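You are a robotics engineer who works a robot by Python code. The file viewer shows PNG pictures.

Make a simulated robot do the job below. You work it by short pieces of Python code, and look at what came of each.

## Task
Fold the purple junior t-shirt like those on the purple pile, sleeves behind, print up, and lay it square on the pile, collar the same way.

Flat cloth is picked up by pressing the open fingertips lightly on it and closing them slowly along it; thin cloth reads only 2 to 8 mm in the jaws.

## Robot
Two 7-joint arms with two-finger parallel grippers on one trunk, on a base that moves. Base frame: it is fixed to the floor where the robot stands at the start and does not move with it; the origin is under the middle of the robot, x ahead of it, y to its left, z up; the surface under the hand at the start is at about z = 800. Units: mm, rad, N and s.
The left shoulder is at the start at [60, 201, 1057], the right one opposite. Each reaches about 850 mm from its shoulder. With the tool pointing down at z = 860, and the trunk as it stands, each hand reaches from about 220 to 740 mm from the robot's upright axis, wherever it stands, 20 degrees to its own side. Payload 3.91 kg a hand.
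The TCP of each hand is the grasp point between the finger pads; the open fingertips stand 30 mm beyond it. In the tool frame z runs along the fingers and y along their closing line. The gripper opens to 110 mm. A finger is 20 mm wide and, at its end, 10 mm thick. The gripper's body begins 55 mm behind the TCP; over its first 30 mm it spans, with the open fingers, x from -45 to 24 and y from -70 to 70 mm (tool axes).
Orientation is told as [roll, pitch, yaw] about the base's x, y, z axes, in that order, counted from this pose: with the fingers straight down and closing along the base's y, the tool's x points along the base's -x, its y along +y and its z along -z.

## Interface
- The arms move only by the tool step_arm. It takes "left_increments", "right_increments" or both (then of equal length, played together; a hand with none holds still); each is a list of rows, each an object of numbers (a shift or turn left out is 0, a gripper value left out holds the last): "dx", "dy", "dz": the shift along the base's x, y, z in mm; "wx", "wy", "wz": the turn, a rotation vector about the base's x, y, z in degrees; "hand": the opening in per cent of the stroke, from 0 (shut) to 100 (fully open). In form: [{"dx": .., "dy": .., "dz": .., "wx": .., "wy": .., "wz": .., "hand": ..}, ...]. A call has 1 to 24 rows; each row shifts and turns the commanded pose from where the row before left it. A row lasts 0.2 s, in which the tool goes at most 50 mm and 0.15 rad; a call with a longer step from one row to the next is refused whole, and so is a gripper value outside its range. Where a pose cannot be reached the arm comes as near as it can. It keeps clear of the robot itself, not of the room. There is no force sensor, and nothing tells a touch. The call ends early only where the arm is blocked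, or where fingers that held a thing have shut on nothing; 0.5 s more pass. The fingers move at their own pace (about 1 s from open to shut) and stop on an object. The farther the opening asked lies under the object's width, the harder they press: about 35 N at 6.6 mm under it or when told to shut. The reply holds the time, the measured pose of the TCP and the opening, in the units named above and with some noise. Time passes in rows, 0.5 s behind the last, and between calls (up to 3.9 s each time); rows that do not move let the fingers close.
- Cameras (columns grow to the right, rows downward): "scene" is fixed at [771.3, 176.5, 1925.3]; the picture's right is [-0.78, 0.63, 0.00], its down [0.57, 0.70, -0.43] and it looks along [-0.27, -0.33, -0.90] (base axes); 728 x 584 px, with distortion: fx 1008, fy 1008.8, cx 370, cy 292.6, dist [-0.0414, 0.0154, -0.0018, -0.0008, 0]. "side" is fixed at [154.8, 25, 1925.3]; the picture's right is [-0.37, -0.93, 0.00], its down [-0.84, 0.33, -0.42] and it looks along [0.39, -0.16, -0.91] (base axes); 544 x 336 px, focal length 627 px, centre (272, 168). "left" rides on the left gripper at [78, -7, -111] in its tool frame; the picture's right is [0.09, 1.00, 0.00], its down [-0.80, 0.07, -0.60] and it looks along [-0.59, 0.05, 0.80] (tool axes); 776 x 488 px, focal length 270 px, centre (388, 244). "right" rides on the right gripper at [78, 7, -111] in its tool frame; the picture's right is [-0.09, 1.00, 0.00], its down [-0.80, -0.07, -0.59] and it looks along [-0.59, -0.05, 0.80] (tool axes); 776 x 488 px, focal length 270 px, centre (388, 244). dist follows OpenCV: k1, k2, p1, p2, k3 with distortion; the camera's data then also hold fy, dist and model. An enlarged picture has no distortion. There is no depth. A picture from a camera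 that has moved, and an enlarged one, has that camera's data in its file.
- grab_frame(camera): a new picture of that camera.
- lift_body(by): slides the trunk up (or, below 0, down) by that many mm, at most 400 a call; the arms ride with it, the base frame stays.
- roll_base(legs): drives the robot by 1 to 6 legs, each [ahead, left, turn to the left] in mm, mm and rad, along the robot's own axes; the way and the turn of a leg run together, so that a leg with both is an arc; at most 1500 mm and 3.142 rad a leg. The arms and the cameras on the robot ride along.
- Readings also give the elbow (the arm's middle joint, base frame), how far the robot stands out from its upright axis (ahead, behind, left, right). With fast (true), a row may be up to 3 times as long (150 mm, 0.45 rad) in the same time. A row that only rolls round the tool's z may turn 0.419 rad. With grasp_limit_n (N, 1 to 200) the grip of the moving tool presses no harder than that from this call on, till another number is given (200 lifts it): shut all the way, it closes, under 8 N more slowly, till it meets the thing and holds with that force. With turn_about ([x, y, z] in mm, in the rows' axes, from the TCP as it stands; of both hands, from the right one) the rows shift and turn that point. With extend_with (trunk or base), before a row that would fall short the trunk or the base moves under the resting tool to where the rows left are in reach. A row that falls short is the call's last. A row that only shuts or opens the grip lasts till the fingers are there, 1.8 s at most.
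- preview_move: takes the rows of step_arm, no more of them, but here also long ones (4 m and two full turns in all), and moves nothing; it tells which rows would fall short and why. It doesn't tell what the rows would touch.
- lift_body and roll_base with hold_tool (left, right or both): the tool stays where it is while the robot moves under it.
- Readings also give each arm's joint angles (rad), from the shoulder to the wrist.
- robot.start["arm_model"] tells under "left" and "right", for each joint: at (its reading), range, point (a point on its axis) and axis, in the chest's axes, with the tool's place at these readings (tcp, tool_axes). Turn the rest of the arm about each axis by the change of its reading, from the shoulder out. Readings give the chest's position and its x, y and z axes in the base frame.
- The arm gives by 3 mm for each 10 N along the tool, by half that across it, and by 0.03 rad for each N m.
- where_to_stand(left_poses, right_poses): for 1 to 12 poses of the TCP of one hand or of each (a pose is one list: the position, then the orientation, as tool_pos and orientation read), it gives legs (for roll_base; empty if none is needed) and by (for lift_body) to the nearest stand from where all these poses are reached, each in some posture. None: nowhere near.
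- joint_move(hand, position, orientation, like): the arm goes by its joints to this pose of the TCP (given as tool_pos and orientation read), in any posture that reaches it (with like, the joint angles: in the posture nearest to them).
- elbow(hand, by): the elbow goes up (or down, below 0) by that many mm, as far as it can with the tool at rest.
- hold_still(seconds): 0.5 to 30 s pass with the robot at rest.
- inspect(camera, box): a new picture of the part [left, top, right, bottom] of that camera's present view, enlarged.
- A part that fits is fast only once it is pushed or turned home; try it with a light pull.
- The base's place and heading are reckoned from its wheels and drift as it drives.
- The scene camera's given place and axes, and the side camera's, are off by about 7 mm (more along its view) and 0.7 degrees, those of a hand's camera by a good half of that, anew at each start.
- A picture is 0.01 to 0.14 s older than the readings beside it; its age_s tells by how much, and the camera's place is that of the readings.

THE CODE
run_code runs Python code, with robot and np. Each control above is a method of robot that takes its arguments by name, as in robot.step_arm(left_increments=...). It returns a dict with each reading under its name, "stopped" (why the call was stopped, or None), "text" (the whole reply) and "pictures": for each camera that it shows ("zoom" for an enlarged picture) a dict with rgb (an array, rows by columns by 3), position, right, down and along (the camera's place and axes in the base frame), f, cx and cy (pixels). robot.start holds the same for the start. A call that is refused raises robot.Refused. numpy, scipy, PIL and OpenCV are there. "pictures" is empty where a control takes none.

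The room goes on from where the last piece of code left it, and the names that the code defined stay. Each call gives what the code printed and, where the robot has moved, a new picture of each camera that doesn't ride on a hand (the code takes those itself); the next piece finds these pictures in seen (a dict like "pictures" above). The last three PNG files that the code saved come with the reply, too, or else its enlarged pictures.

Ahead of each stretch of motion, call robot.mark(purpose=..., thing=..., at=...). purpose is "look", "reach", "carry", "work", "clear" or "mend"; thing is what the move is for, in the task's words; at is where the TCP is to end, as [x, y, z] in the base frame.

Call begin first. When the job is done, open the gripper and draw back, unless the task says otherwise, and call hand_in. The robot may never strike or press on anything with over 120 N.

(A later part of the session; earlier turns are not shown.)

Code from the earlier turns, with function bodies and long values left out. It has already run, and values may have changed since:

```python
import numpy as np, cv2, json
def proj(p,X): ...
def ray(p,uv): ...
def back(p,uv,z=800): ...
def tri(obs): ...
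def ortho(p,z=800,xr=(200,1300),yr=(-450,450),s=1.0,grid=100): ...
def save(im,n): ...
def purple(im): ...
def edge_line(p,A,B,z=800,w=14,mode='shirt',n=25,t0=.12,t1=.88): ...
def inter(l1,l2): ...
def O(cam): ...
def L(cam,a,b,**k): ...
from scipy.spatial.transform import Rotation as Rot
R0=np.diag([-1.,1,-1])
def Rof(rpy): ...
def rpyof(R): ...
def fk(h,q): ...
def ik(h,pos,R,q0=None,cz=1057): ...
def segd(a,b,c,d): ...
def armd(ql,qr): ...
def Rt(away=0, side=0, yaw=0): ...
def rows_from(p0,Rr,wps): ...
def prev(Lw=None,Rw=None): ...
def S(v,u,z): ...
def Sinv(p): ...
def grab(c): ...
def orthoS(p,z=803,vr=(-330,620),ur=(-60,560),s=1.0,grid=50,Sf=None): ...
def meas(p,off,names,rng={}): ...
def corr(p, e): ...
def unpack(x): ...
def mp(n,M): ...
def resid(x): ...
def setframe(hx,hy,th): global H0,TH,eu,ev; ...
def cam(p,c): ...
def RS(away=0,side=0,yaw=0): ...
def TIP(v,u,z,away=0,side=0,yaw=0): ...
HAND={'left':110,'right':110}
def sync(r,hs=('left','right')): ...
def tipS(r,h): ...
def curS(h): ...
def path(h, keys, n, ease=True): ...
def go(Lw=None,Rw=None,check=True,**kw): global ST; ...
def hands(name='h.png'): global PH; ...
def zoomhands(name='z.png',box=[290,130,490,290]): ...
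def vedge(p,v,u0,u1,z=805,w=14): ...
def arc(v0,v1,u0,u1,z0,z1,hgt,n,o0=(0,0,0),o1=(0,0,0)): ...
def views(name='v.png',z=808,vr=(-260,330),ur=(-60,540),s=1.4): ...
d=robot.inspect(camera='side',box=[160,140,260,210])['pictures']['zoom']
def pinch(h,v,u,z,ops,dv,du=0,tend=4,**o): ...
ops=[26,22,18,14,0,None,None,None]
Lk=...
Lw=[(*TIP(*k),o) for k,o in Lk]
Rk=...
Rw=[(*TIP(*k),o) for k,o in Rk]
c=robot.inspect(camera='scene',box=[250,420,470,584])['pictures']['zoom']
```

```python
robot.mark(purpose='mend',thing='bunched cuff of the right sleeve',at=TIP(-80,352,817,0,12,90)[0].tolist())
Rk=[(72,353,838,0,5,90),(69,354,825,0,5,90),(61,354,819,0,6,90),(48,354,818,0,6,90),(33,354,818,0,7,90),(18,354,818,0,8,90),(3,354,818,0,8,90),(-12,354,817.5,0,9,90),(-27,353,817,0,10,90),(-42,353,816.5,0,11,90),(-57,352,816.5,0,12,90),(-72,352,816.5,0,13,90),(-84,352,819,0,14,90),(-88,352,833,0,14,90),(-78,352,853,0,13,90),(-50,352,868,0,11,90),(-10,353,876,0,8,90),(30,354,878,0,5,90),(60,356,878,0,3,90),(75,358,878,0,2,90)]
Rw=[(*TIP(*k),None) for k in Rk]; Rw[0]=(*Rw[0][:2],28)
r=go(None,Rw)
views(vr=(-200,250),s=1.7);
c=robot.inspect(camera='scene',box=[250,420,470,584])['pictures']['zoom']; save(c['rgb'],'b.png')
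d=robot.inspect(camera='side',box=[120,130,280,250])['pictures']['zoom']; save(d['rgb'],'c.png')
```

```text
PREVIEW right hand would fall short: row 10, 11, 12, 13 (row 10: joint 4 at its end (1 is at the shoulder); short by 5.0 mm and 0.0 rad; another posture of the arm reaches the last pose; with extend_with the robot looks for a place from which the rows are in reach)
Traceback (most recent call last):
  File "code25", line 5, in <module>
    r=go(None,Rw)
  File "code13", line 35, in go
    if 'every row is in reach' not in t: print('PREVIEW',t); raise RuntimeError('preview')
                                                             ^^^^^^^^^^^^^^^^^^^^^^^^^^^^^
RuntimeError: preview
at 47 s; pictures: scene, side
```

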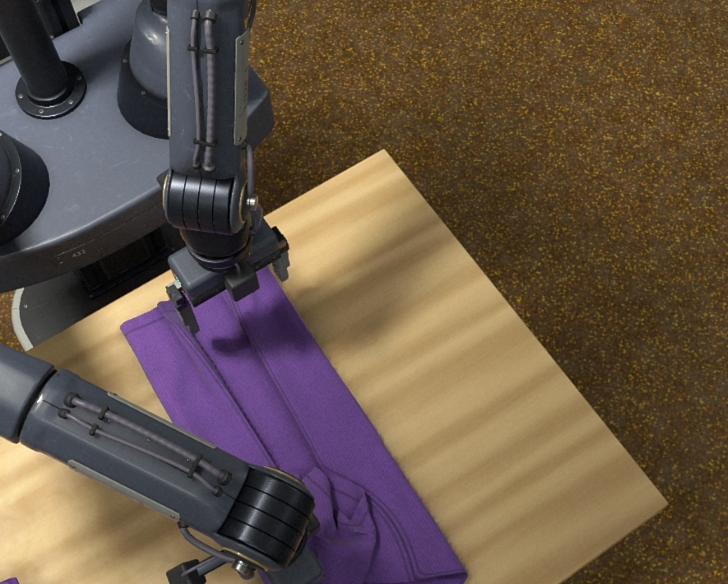

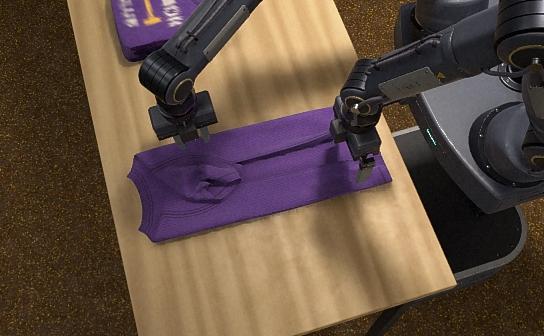

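```python
def Rt(away=0,side=0,yaw=0):
    return Rot.from_euler('x',side,degrees=True).as_matrix()@Rot.from_euler('y',-away,degrees=True).as_matrix()@Rot.from_euler('z',yaw,degrees=True).as_matrix()@R0
Rk=[(72,353,838,-2,2,90),(69,354,825,0,4,90),(61,354,819.5,1,5,90),(48,354,818.5,1,6,90),(33,354,818.5,1,7,90),(18,354,818.5,1,8,90),(3,354,818.5,1,9,90),(-12,354,818,1,10,90),(-27,353,817.5,1,11,90),(-42,353,817,1,12,90),(-57,352,817,1,13,90),(-72,352,817,1,14,90),(-84,352,819,1,15,90),(-88,352,833,1,15,90),(-78,352,853,1,13,90),(-50,352,868,1,11,90),(-10,353,876,0,8,90),(30,354,878,0,5,90),(60,356,878,0,3,90),(75,358,878,0,2,90)]
Rw=[(*TIP(*k),None) for k in Rk]; Rw[0]=(*Rw[0][:2],28)
robot.mark(purpose='mend',thing='bunched cuff of the right sleeve',at=TIP(-84,352,819,1,15,90)[0].tolist())
r=go(None,Rw)
views(vr=(-200,250),s=1.7);
c=robot.inspect(camera='scene',box=[250,420,470,584])['pictures']['zoom']; save(c['rgb'],'b.png')
d=robot.inspect(camera='side',box=[120,130,280,250])['pictures']['zoom']; save(d['rgb'],'c.png')
```

```text
t 52.4 stopped None {"right joints allow a turn about the tool's z of": [4.538, -2.094]} | l tip [-42.2  74.2 860.3] cmd [-42.  75. 860.] open 110.0 | r tip [ 74.  356.7 878.7] cmd [ 75. 358. 878.] open 28.0
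at 52 s; pictures: scene, side, v.png, b.png, c.png
```

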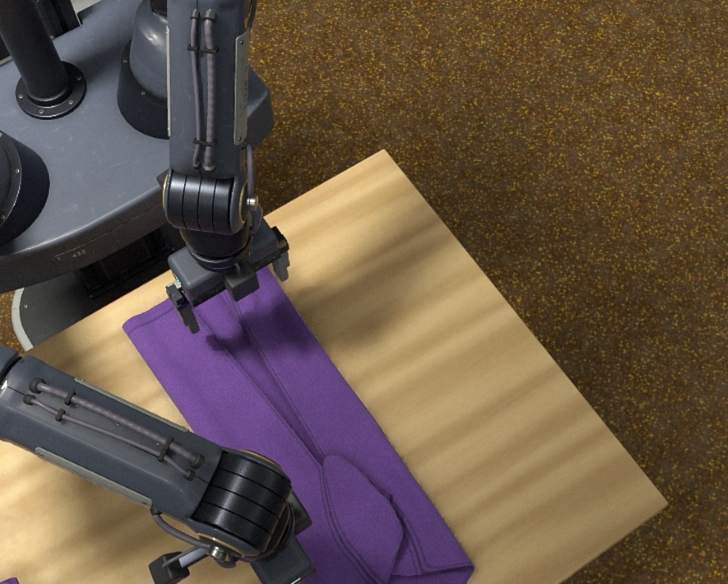

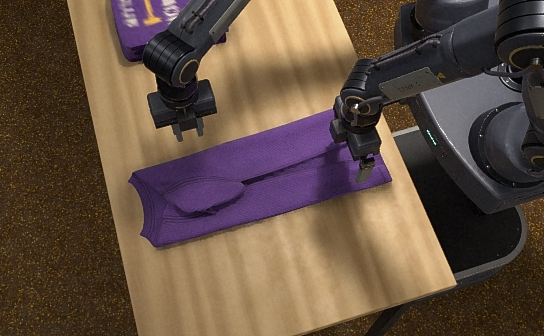

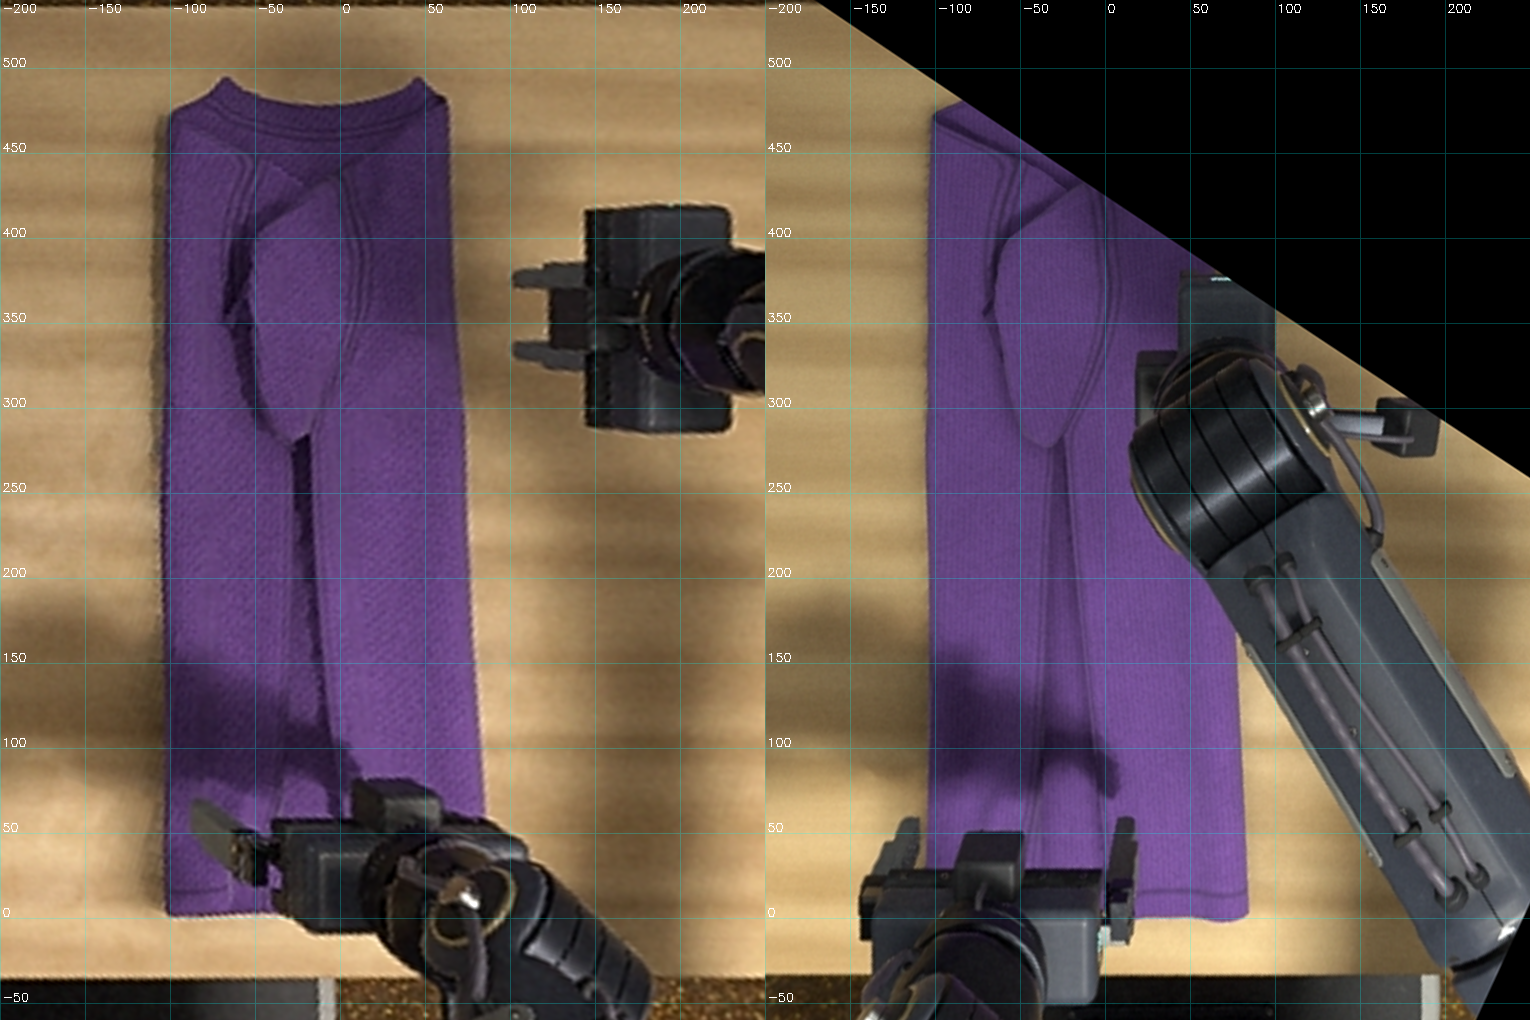

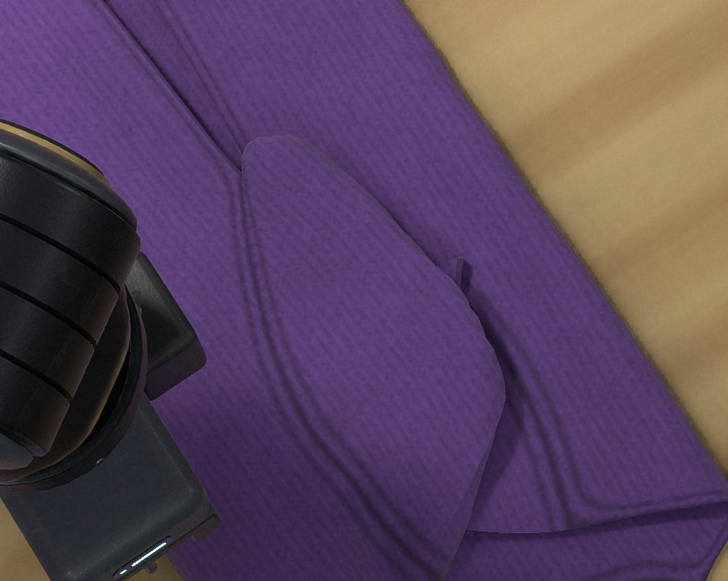

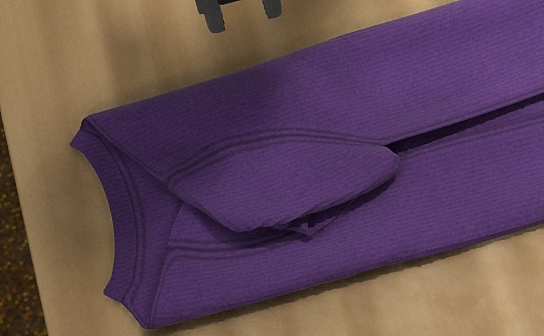

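```python
d=robot.inspect(camera='side',box=[160,165,255,225])['pictures']['zoom']; save(cv2.resize(np.clip(d['rgb']*1.7,0,255).astype('u1'),None,fx=2,fy=2,interpolation=cv2.INTER_CUBIC),'c.png')
e=robot.inspect(camera='right',box=[200,120,560,300])['pictures']['zoom']; save(np.clip(e['rgb']*1.5,0,255).astype('u1'),'a.png')
c=robot.inspect(camera='scene',box=[305,445,435,584])['pictures']['zoom']; save(np.clip(c['rgb']*1.6,0,255).astype('u1'),'b.png')
```

```text
at 52 s; pictures: c.png, a.png, b.png
```

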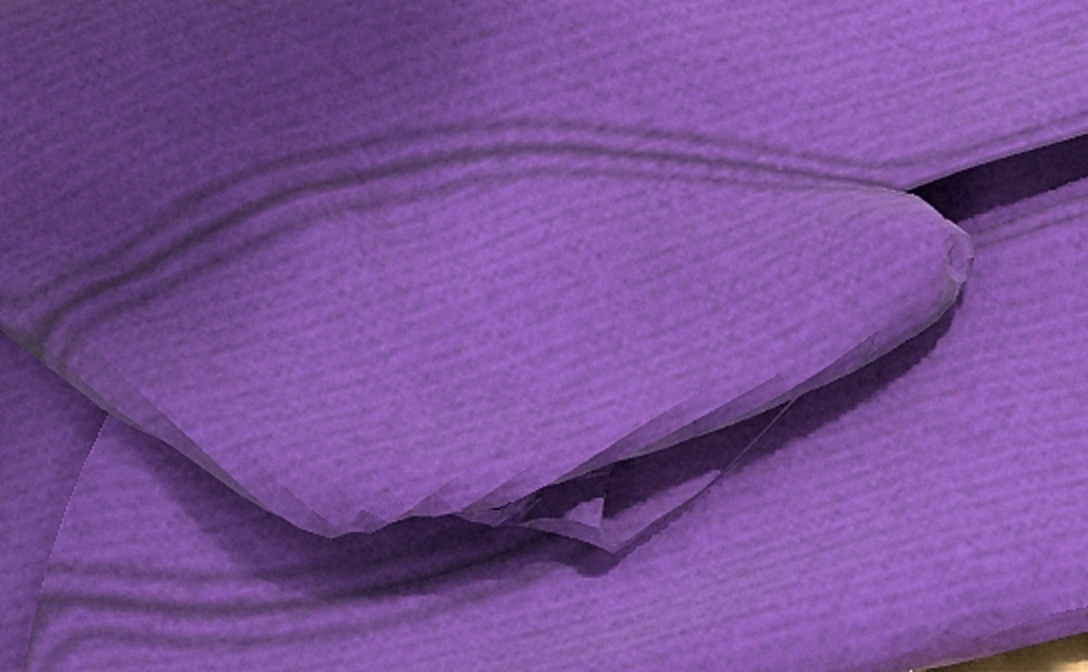

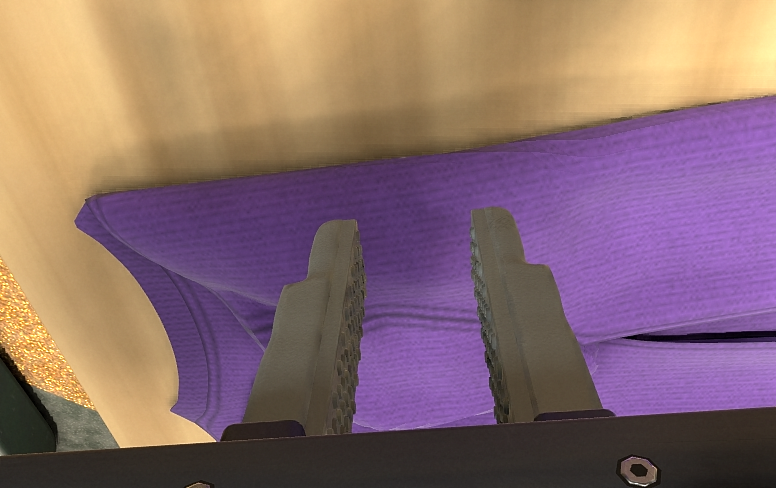

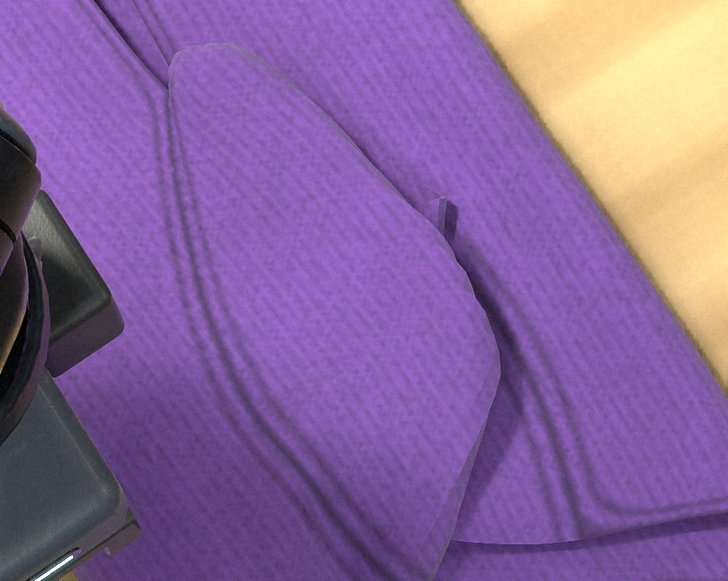

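```python
D,Cc=cam(d,'side'),cam(c,'scene')
for n,o in dict(rollcorner=[(D,(166.5,269)),(Cc,(499,365))],piece=[(D,(306,275)),(Cc,(445,197))],armpit=[(D,(452,95)),(Cc,(170,92))],low=[(D,(483,125)),(Cc,(200,45))]).items():
    X,res=tri(o); print(n,np.round(Sinv(X),1),res)
Lk=[(-30,80,848),(-17,84,830),(-10,85,815),(-9,85,807),(-9,85,804.3),(-9,85,804.3),(-9,81,804.3),(-9,72,804.3),(-9,61,804.3),(-9,50,804.3),(-9,39,804.3),(-9,28,804.3),(-9,19,804.3),(-9,15,804.3),(-9,15,804.3)]
Lw=[(*TIP(*k),None) for k in Lk]
robot.mark(purpose='work',thing='slide the folded strip toward the table edge',at=Lw[-1][0].tolist())
r=go(Lw,None)
hands(); views(vr=(-200,250),ur=(-110,490),s=1.7);
```

```text
rollcorner [-56.9 397.9 816.2] [1.1 1.1]
piece [-71.  352.7 812.7] [0.4 0.4]
armpit [-24.2 288.3 818.7] [0.7 0.7]
low [-38.1 281.4 818.4] [1. 1.]
t 55.5 stopped None {"left joints allow a turn about the tool's z of": [4.712, -3.316]} | l tip [ -8.7  14.4 805.4] cmd [ -9.   15.  804.3] open 110.0 | r tip [ 74.3 356.9 878.5] cmd [ 75. 358. 878.] open 28.0
at 56 s; pictures: scene, side, h.png, v.png
```

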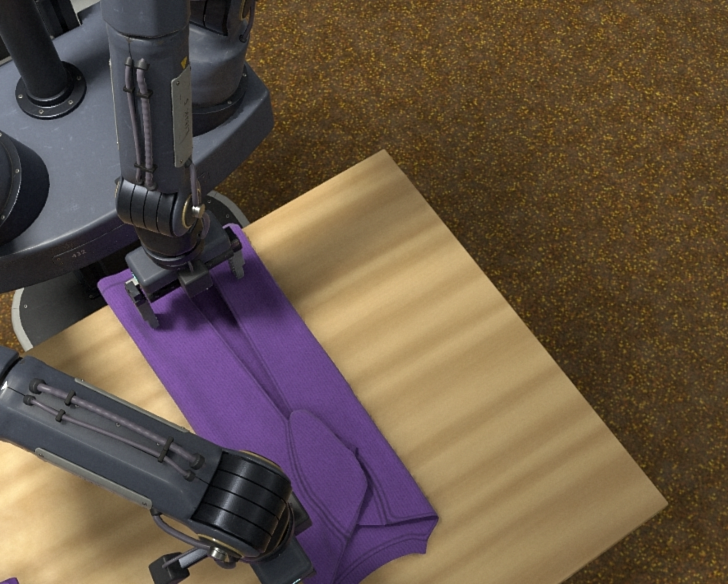

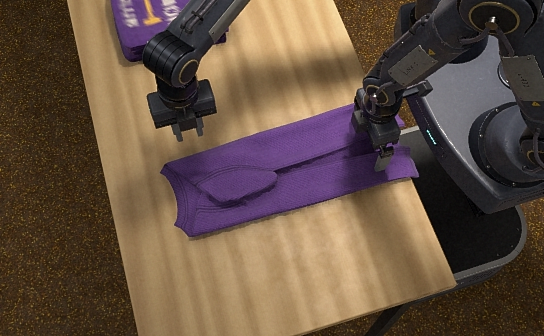

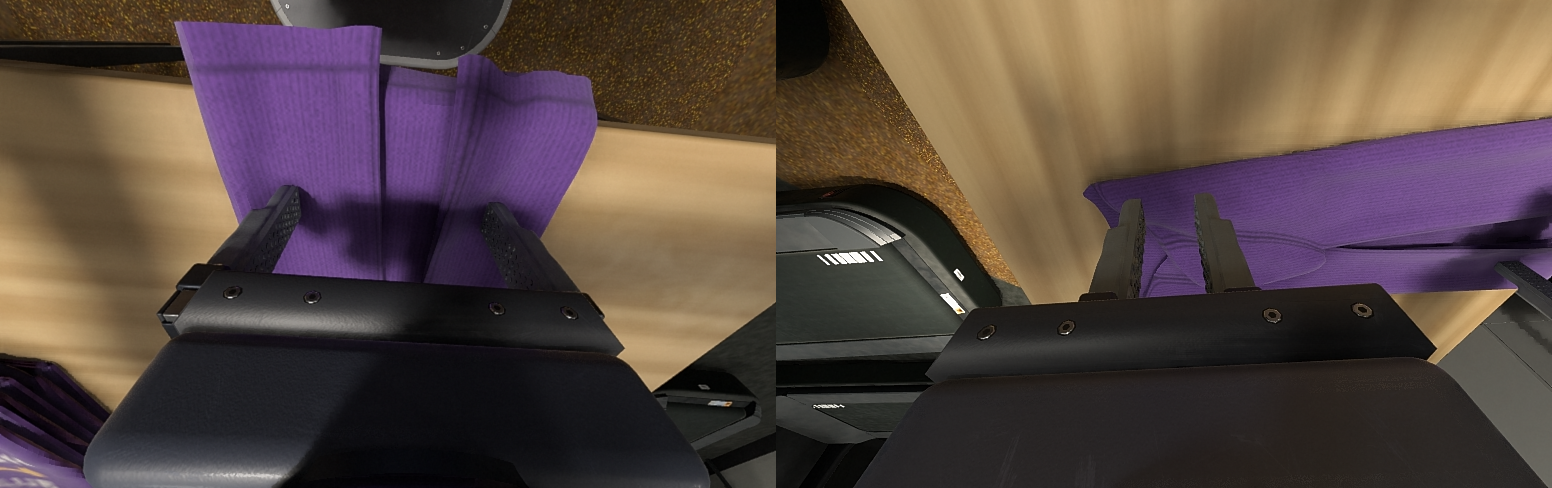

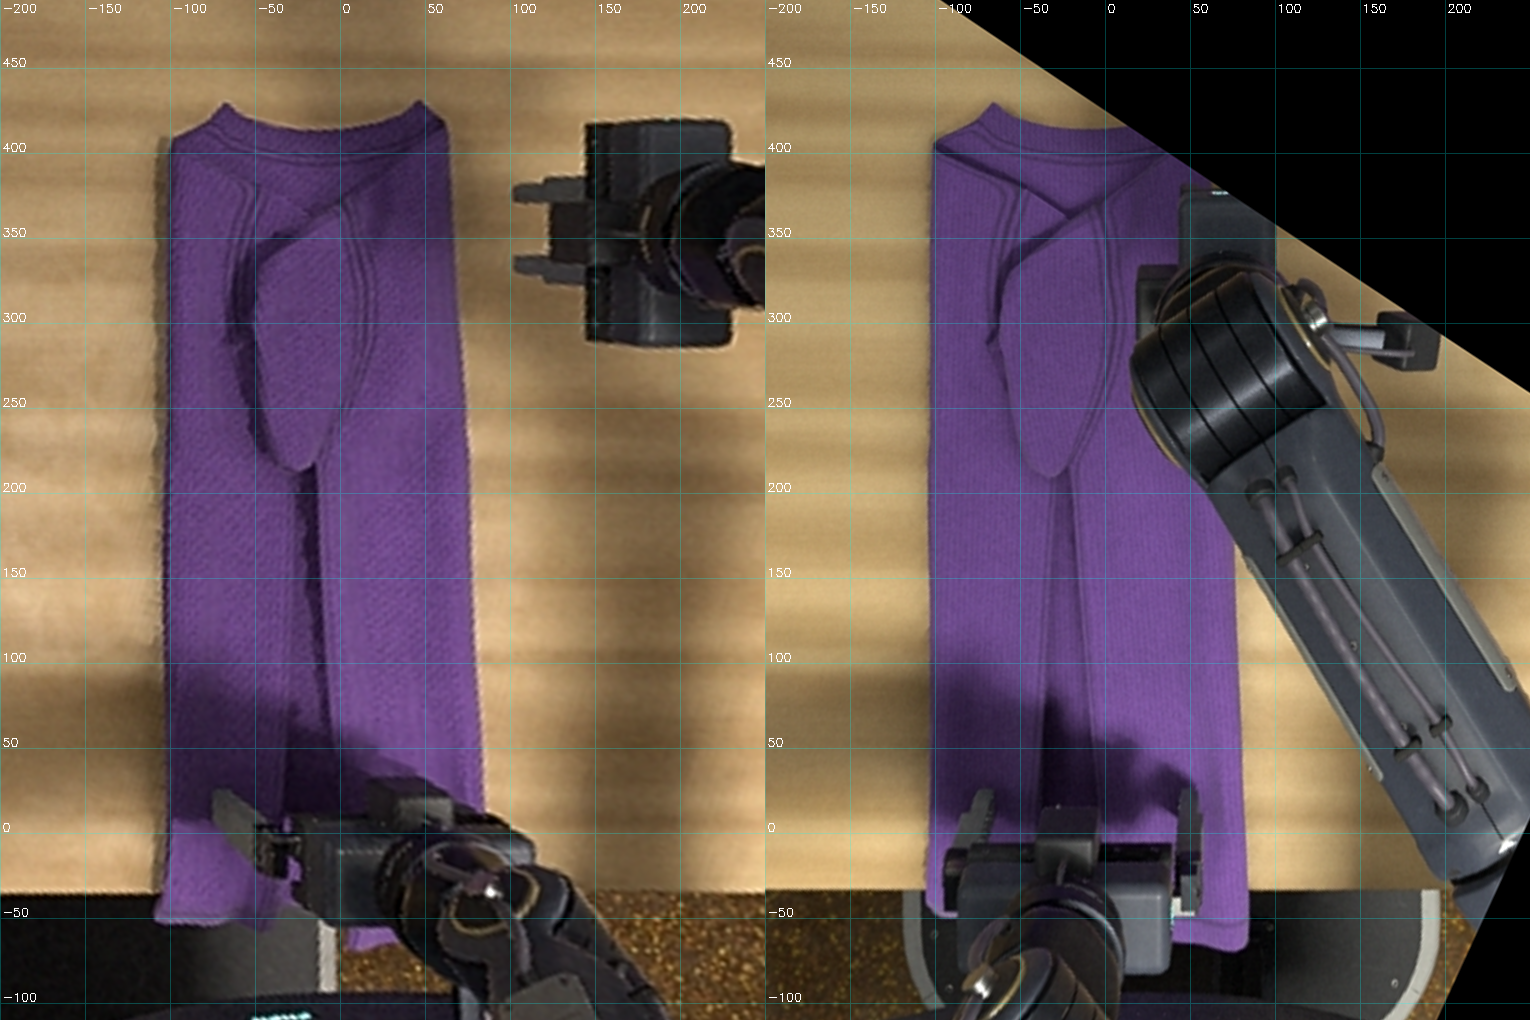

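```python
Lw=path('left',[(.3,*TIP(-9,15,830)),(1,*TIP(-75,95,870),30)],10)
Rw=path('right',[(.55,*TIP(28,370,858,0,0,97)),(1,*TIP(10,374,828,0,0,100),32)],10)
robot.mark(purpose='mend',thing='right flap, dragged too far in',at=Rw[-1][0].tolist())
r=go(Lw,Rw)
hands(); 
e=robot.inspect(camera='right',box=[250,90,530,290])['pictures']['zoom']; save(np.clip(e['rgb']*1.5,0,255).astype('u1'),'a.png')
save(np.clip(1.5*orthoS(cam(PH['right'],'right'),z=810,vr=(-70,110),ur=(270,450),s=5,grid=20),0,255).astype('u1'),'b.png')
```

```text
t 59.6 stopped None {"left joints allow a turn about the tool's z of": [4.363, -3.665], "right joints allow a turn about the tool's z of": [4.363, -1.92]} | l tip [-75.4  93.9 870.6] cmd [-75.  95. 870.] open 35.2 | r tip [  9.1 373.3 829. ] cmd [ 10. 374. 828.] open 32.0
at 60 s; pictures: scene, side, h.png, a.png, b.png
```

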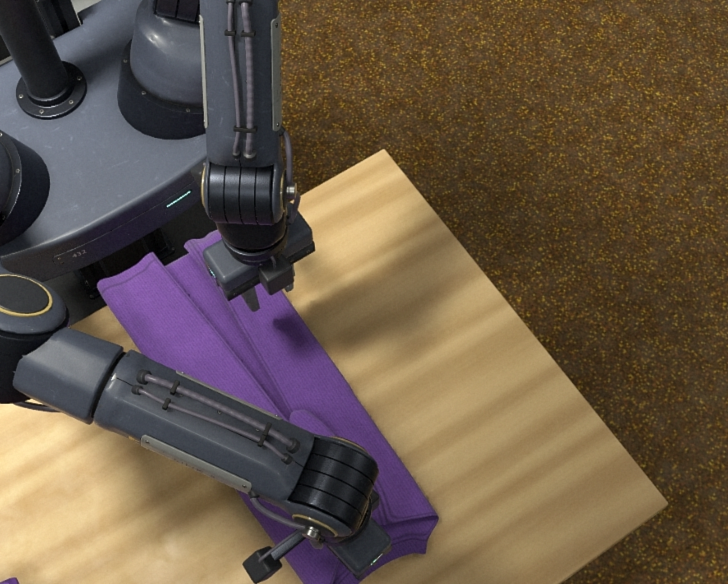

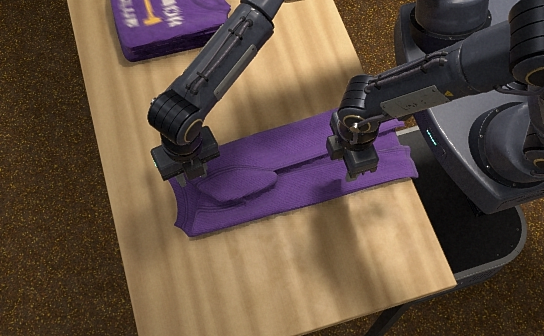

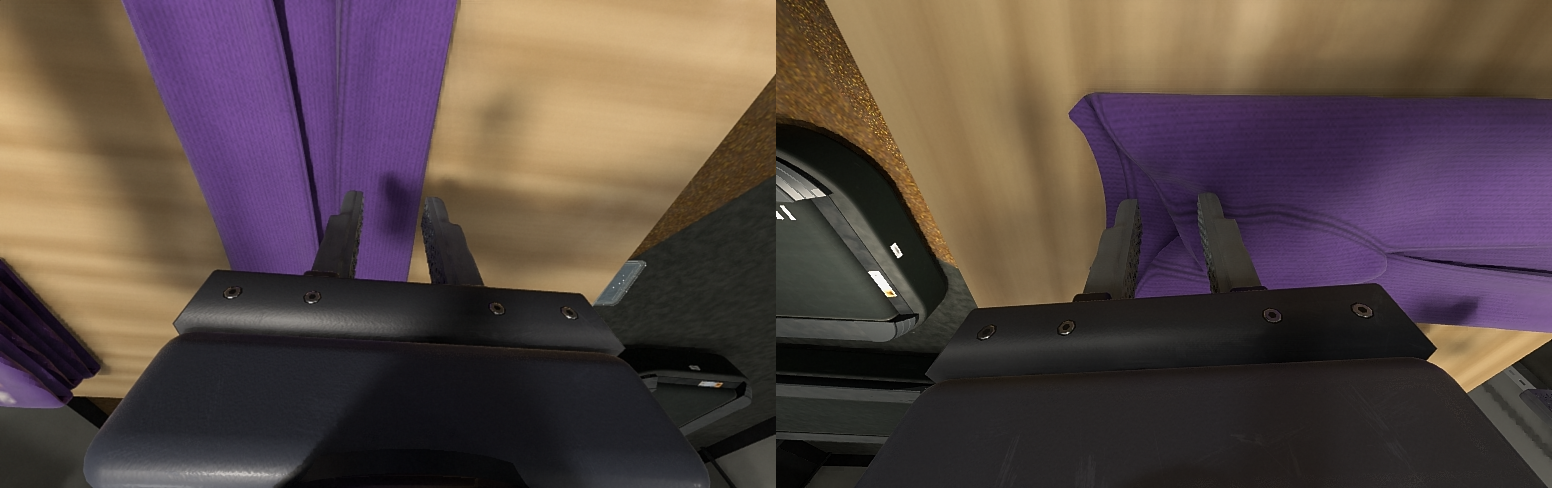

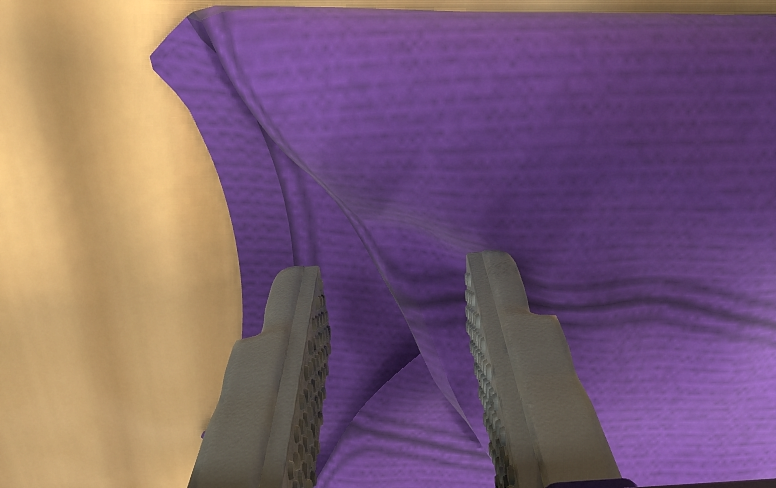

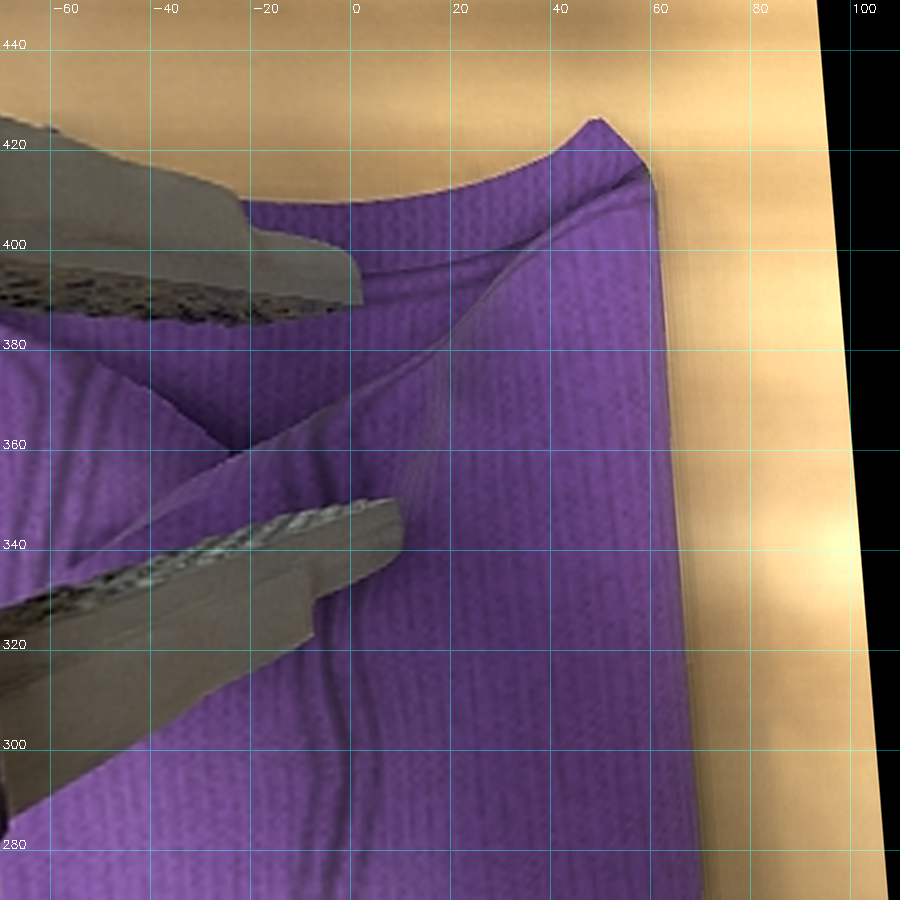

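```python
o=dict(away=0,side=0,yaw=100)
Rw=[(*TIP(8,371,819,**o),None),(*TIP(6,369,810,**o),None),(*TIP(6,369,805.3,**o),None),(*TIP(6,369,805.3,**o),None)]
Rw+=[(*TIP(6.3,367,805.3,**o),None)]+pinch('right',6.3,367,805.3,[28,24,20,16,12,0,None,None],2,-12,**o)
Rw+=[(*TIP(9,357,809,**o),None),(*TIP(11,362,817,**o),None),(*TIP(15,366,826,**o),None),(*TIP(19,368,833,**o),None)]
r=go(None,Rw,grasp_limit_n=20)
e=robot.inspect(camera='right',box=[250,70,600,290])['pictures']['zoom']; save(np.clip(e['rgb']*1.5,0,255).astype('u1'),'a.png')
d=robot.inspect(camera='side',box=[150,130,310,250])['pictures']['zoom']; save(cv2.resize(np.clip(d['rgb']*1.5,0,255).astype('u1'),None,fx=2,fy=2,interpolation=cv2.INTER_CUBIC),'c.png')
views(vr=(-200,250),ur=(-110,490),s=1.7);
```

```text
t 63.4 stopped None {"right joints allow a turn about the tool's z of": [4.363, -1.92]} | l tip [-75.7  94.3 870.6] cmd [-75.  95. 870.] open 30.0 | r tip [ 17.6 367.2 833.5] cmd [ 19. 368. 833.] open 2.8
at 63 s; pictures: scene, side, a.png, c.png, v.png
```

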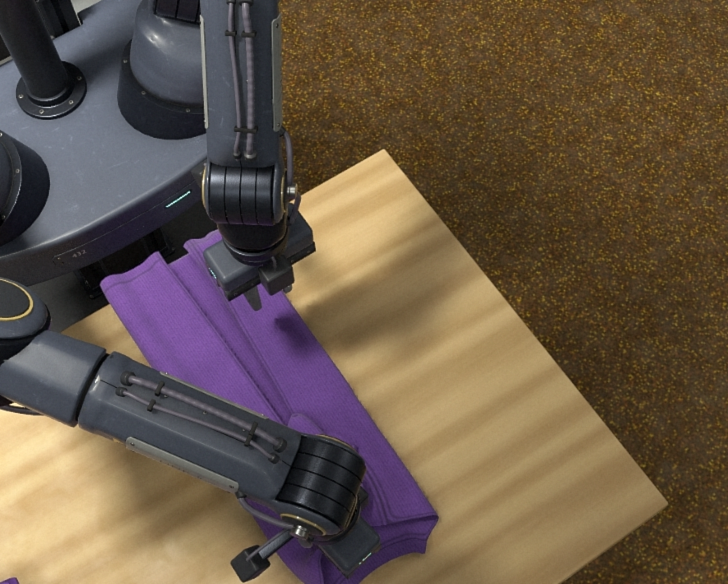

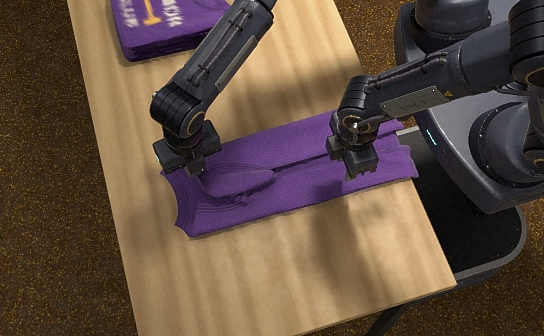

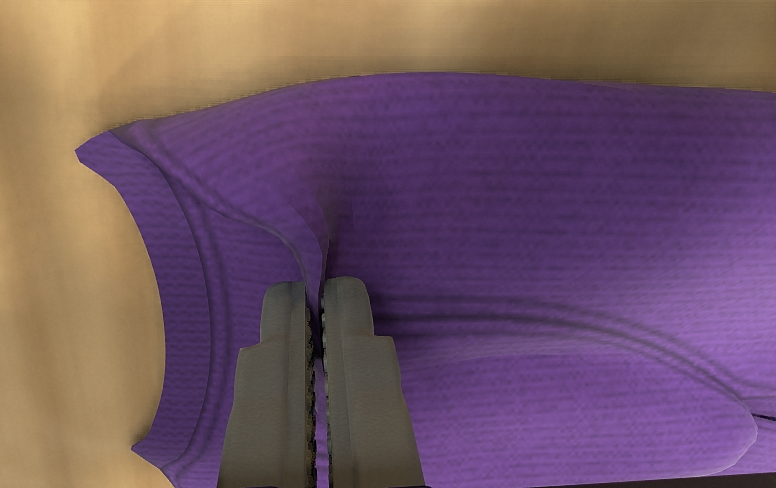

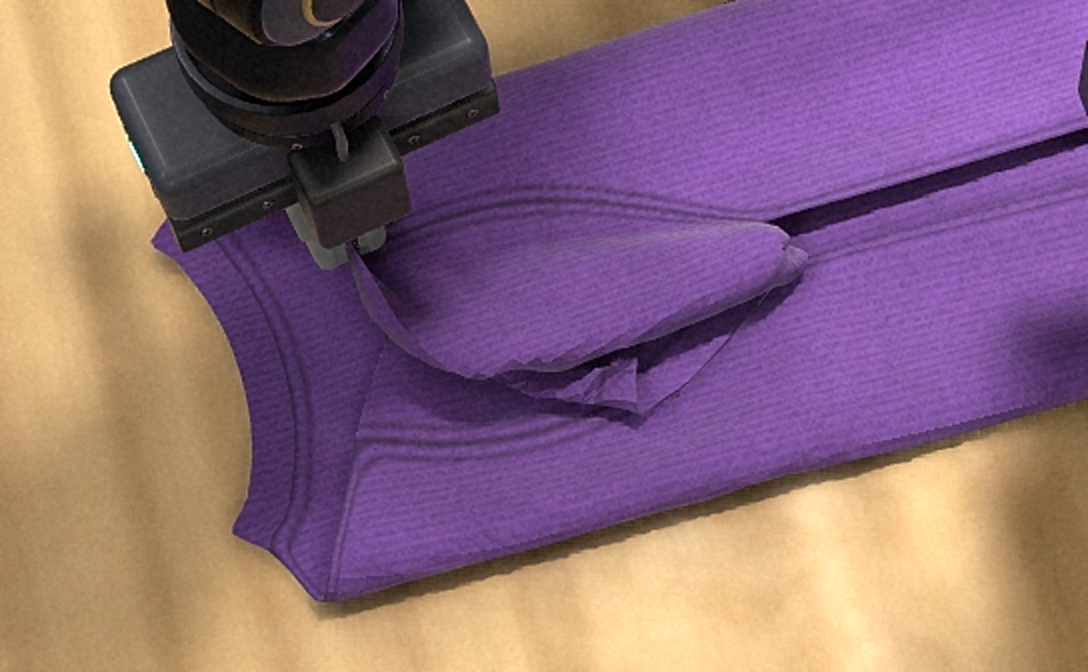

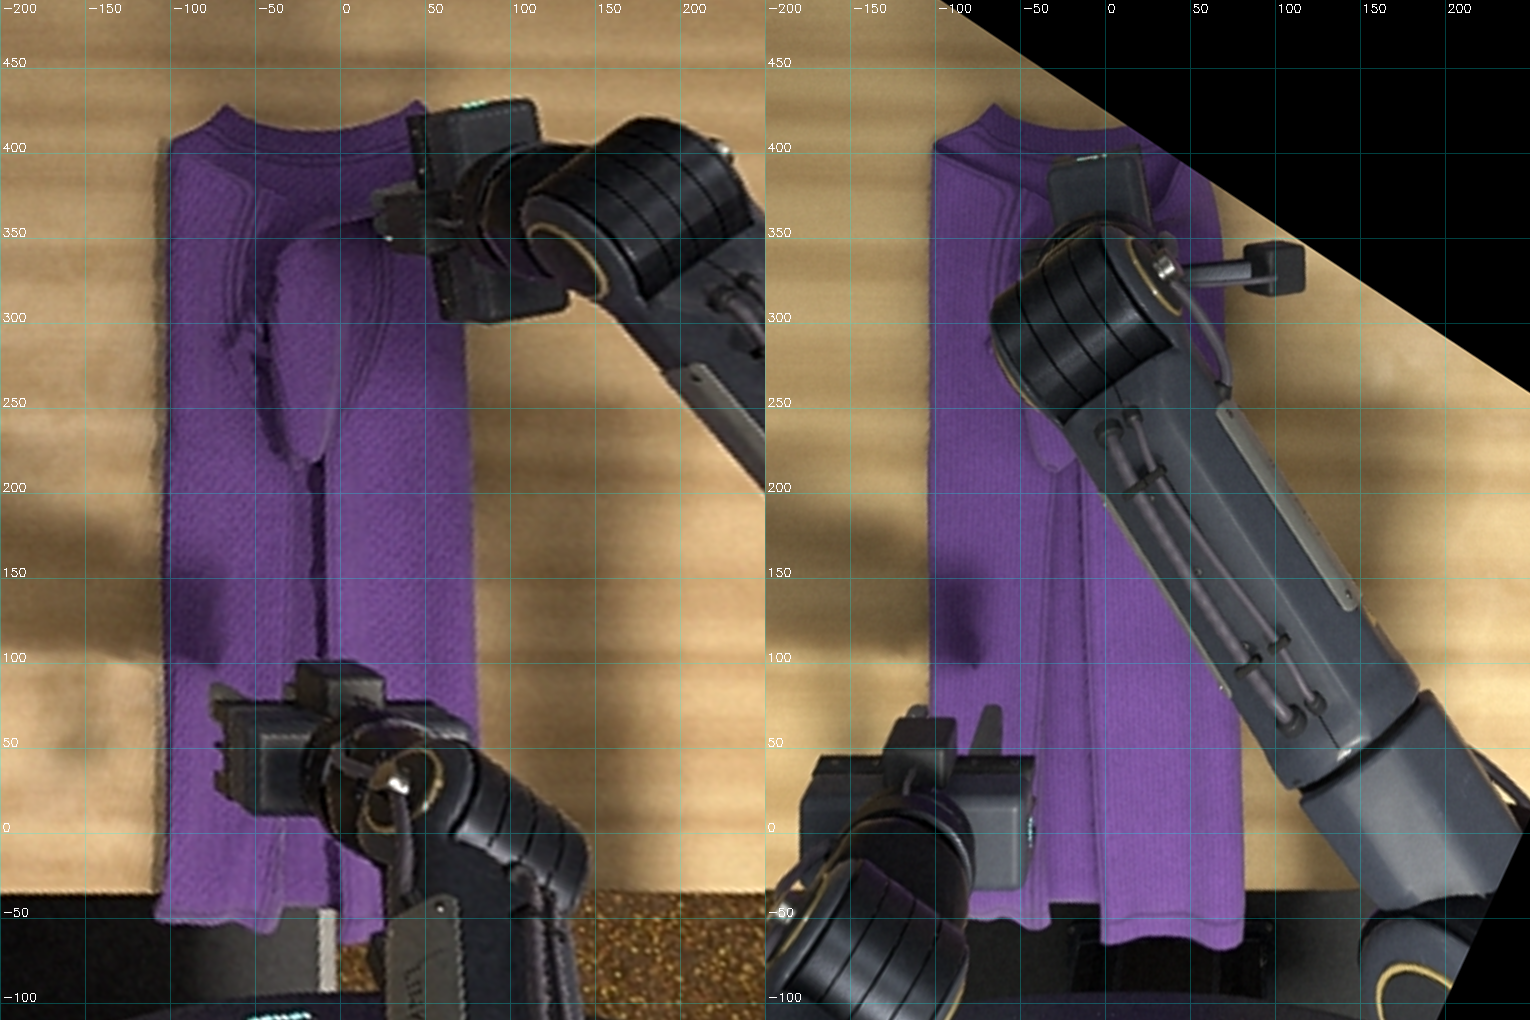

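```python
Rw=[(*TIP(v,u,z,**o),None) for v,u,z in [(23,369,838),(30,370,843),(40,371,847),(51,372,849),(62,373,849),(73,374,847),(82,375,844),(88,375,842)]]
robot.mark(purpose='mend',thing='right flap, dragged too far in',at=Rw[-1][0].tolist())
r=go(None,Rw)
def looks(sb=[150,110,330,250],rb=[200,40,640,300]):
    e=robot.inspect(camera='right',box=rb)['pictures']['zoom']; save(np.clip(e['rgb']*1.5,0,255).astype('u1'),'a.png')
    d=robot.inspect(camera='side',box=sb)['pictures']['zoom']; save(cv2.resize(np.clip(d['rgb']*1.5,0,255).astype('u1'),None,fx=2,fy=2,interpolation=cv2.INTER_CUBIC),'c.png')
    views(vr=(-200,250),ur=(-110,490),s=1.7)
looks()
```

```text
t 65.4 stopped None {"right joints allow a turn about the tool's z of": [4.538, -1.745]} | l tip [-75.5  94.4 870.6] cmd [-75.  95. 870.] open 30.0 | r tip [ 87.2 374.1 842.6] cmd [ 88. 375. 842.] open 2.8
at 66 s; pictures: scene, side, a.png, c.png, v.png
```

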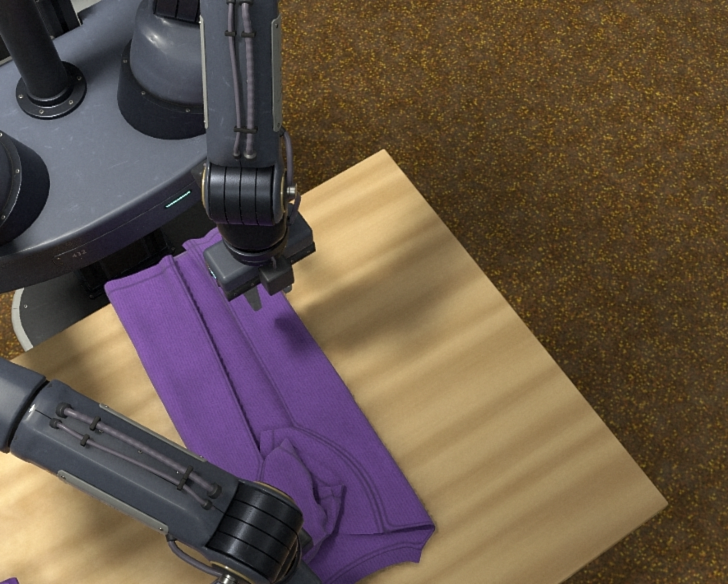

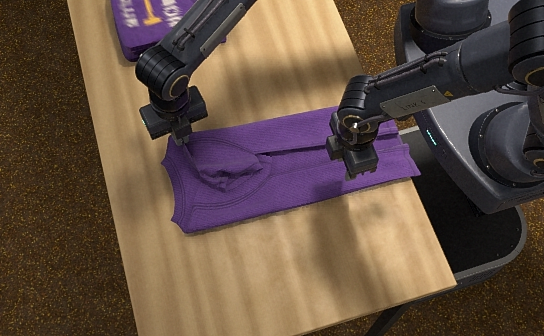

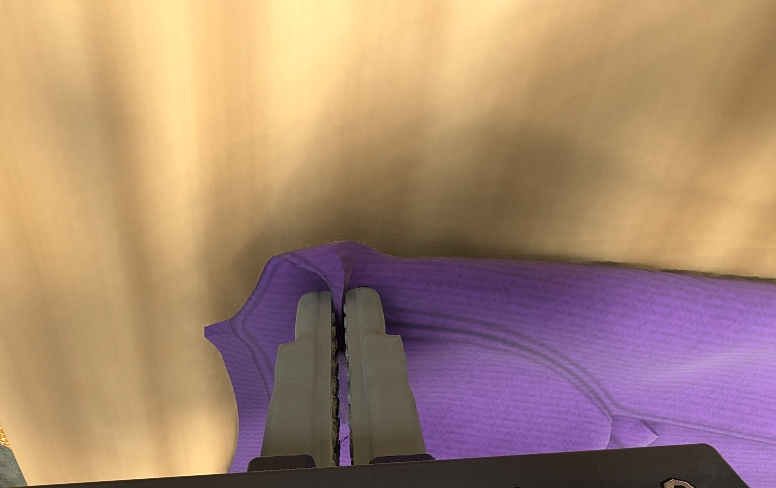

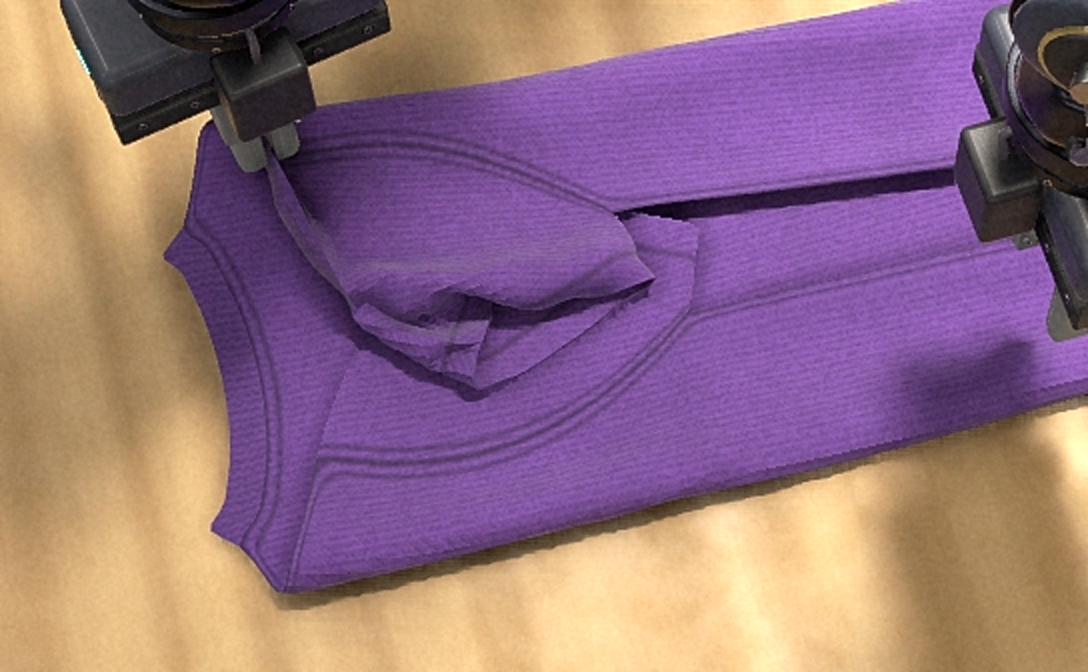

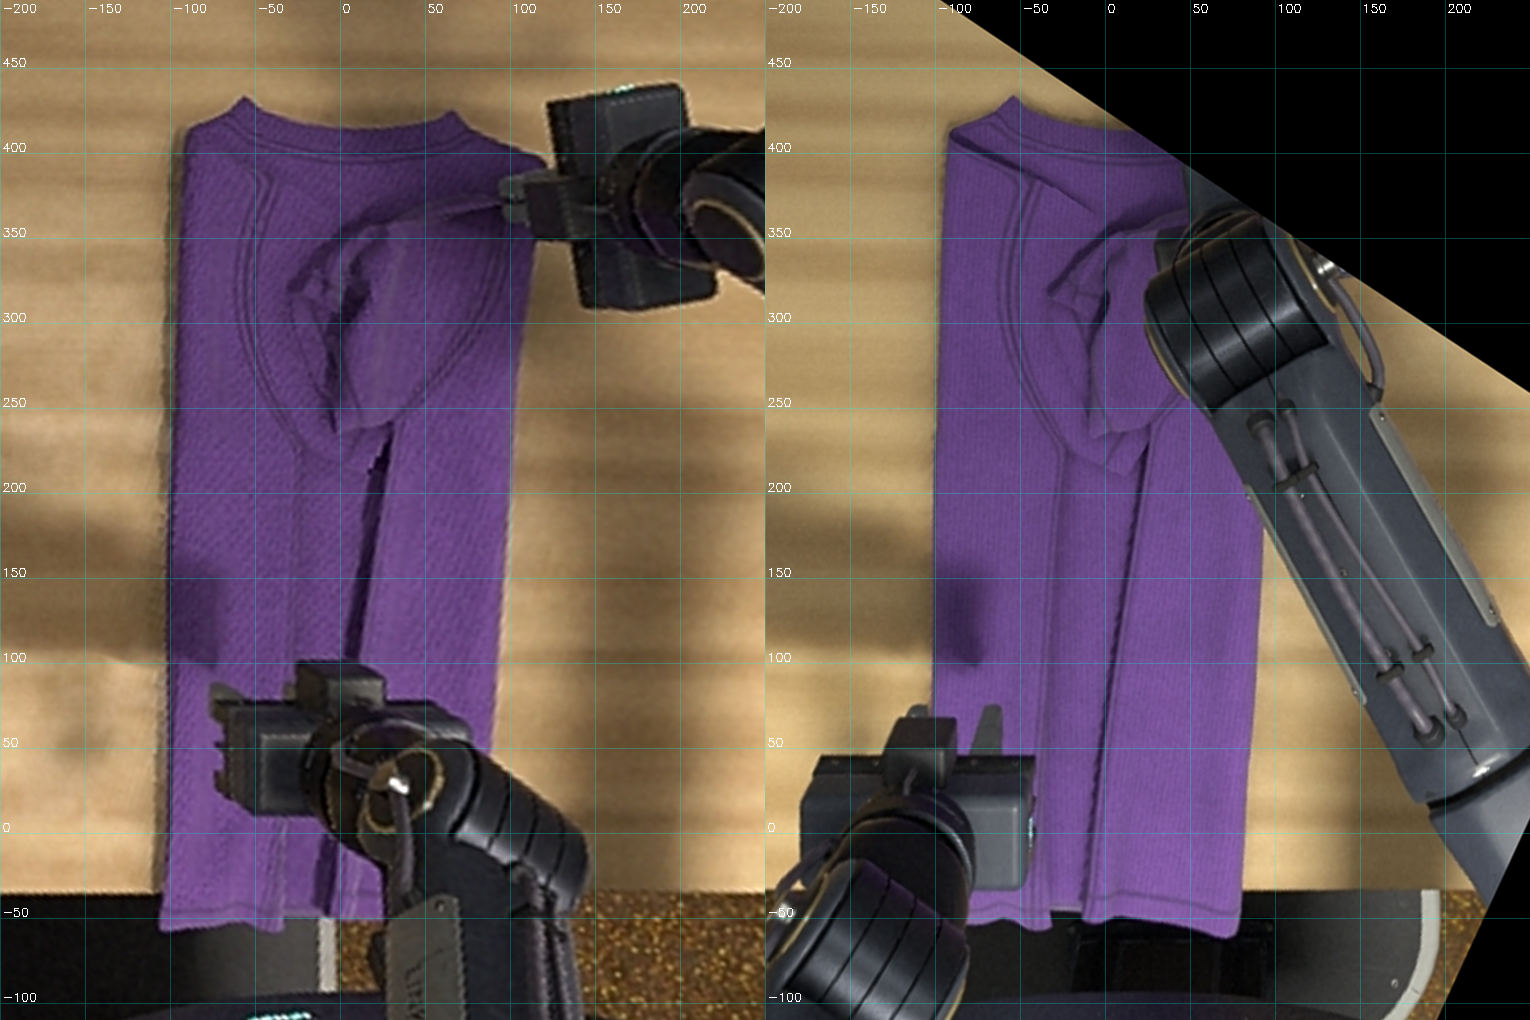

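```python
Rk=[((84,374,838),None),((78,372,830),None),((73,369,821),None),((70,366,814),None),((69,364,811),None),((69,365,810.5),14),((68,369,810.5),22),((67,374,811),30),((67,378,813),None),((67,380,822),None),((70,382,838),None),((77,385,856),None),((86,388,868),None)]
Rw=[(*TIP(*k,**o),op) for k,op in Rk]
robot.mark(purpose='clear',thing='right flap',at=Rw[-1][0].tolist())
r=go(None,Rw)
looks(rb=[220,100,640,300])
```

```text
t 68.7 stopped None {"right joints allow a turn about the tool's z of": [4.538, -1.745]} | l tip [-75.5  94.4 870.5] cmd [-75.  95. 870.] open 30.0 | r tip [ 85.1 387.7 868.1] cmd [ 86. 388. 868.] open 29.8
at 69 s; pictures: scene, side, a.png, c.png, v.png
```

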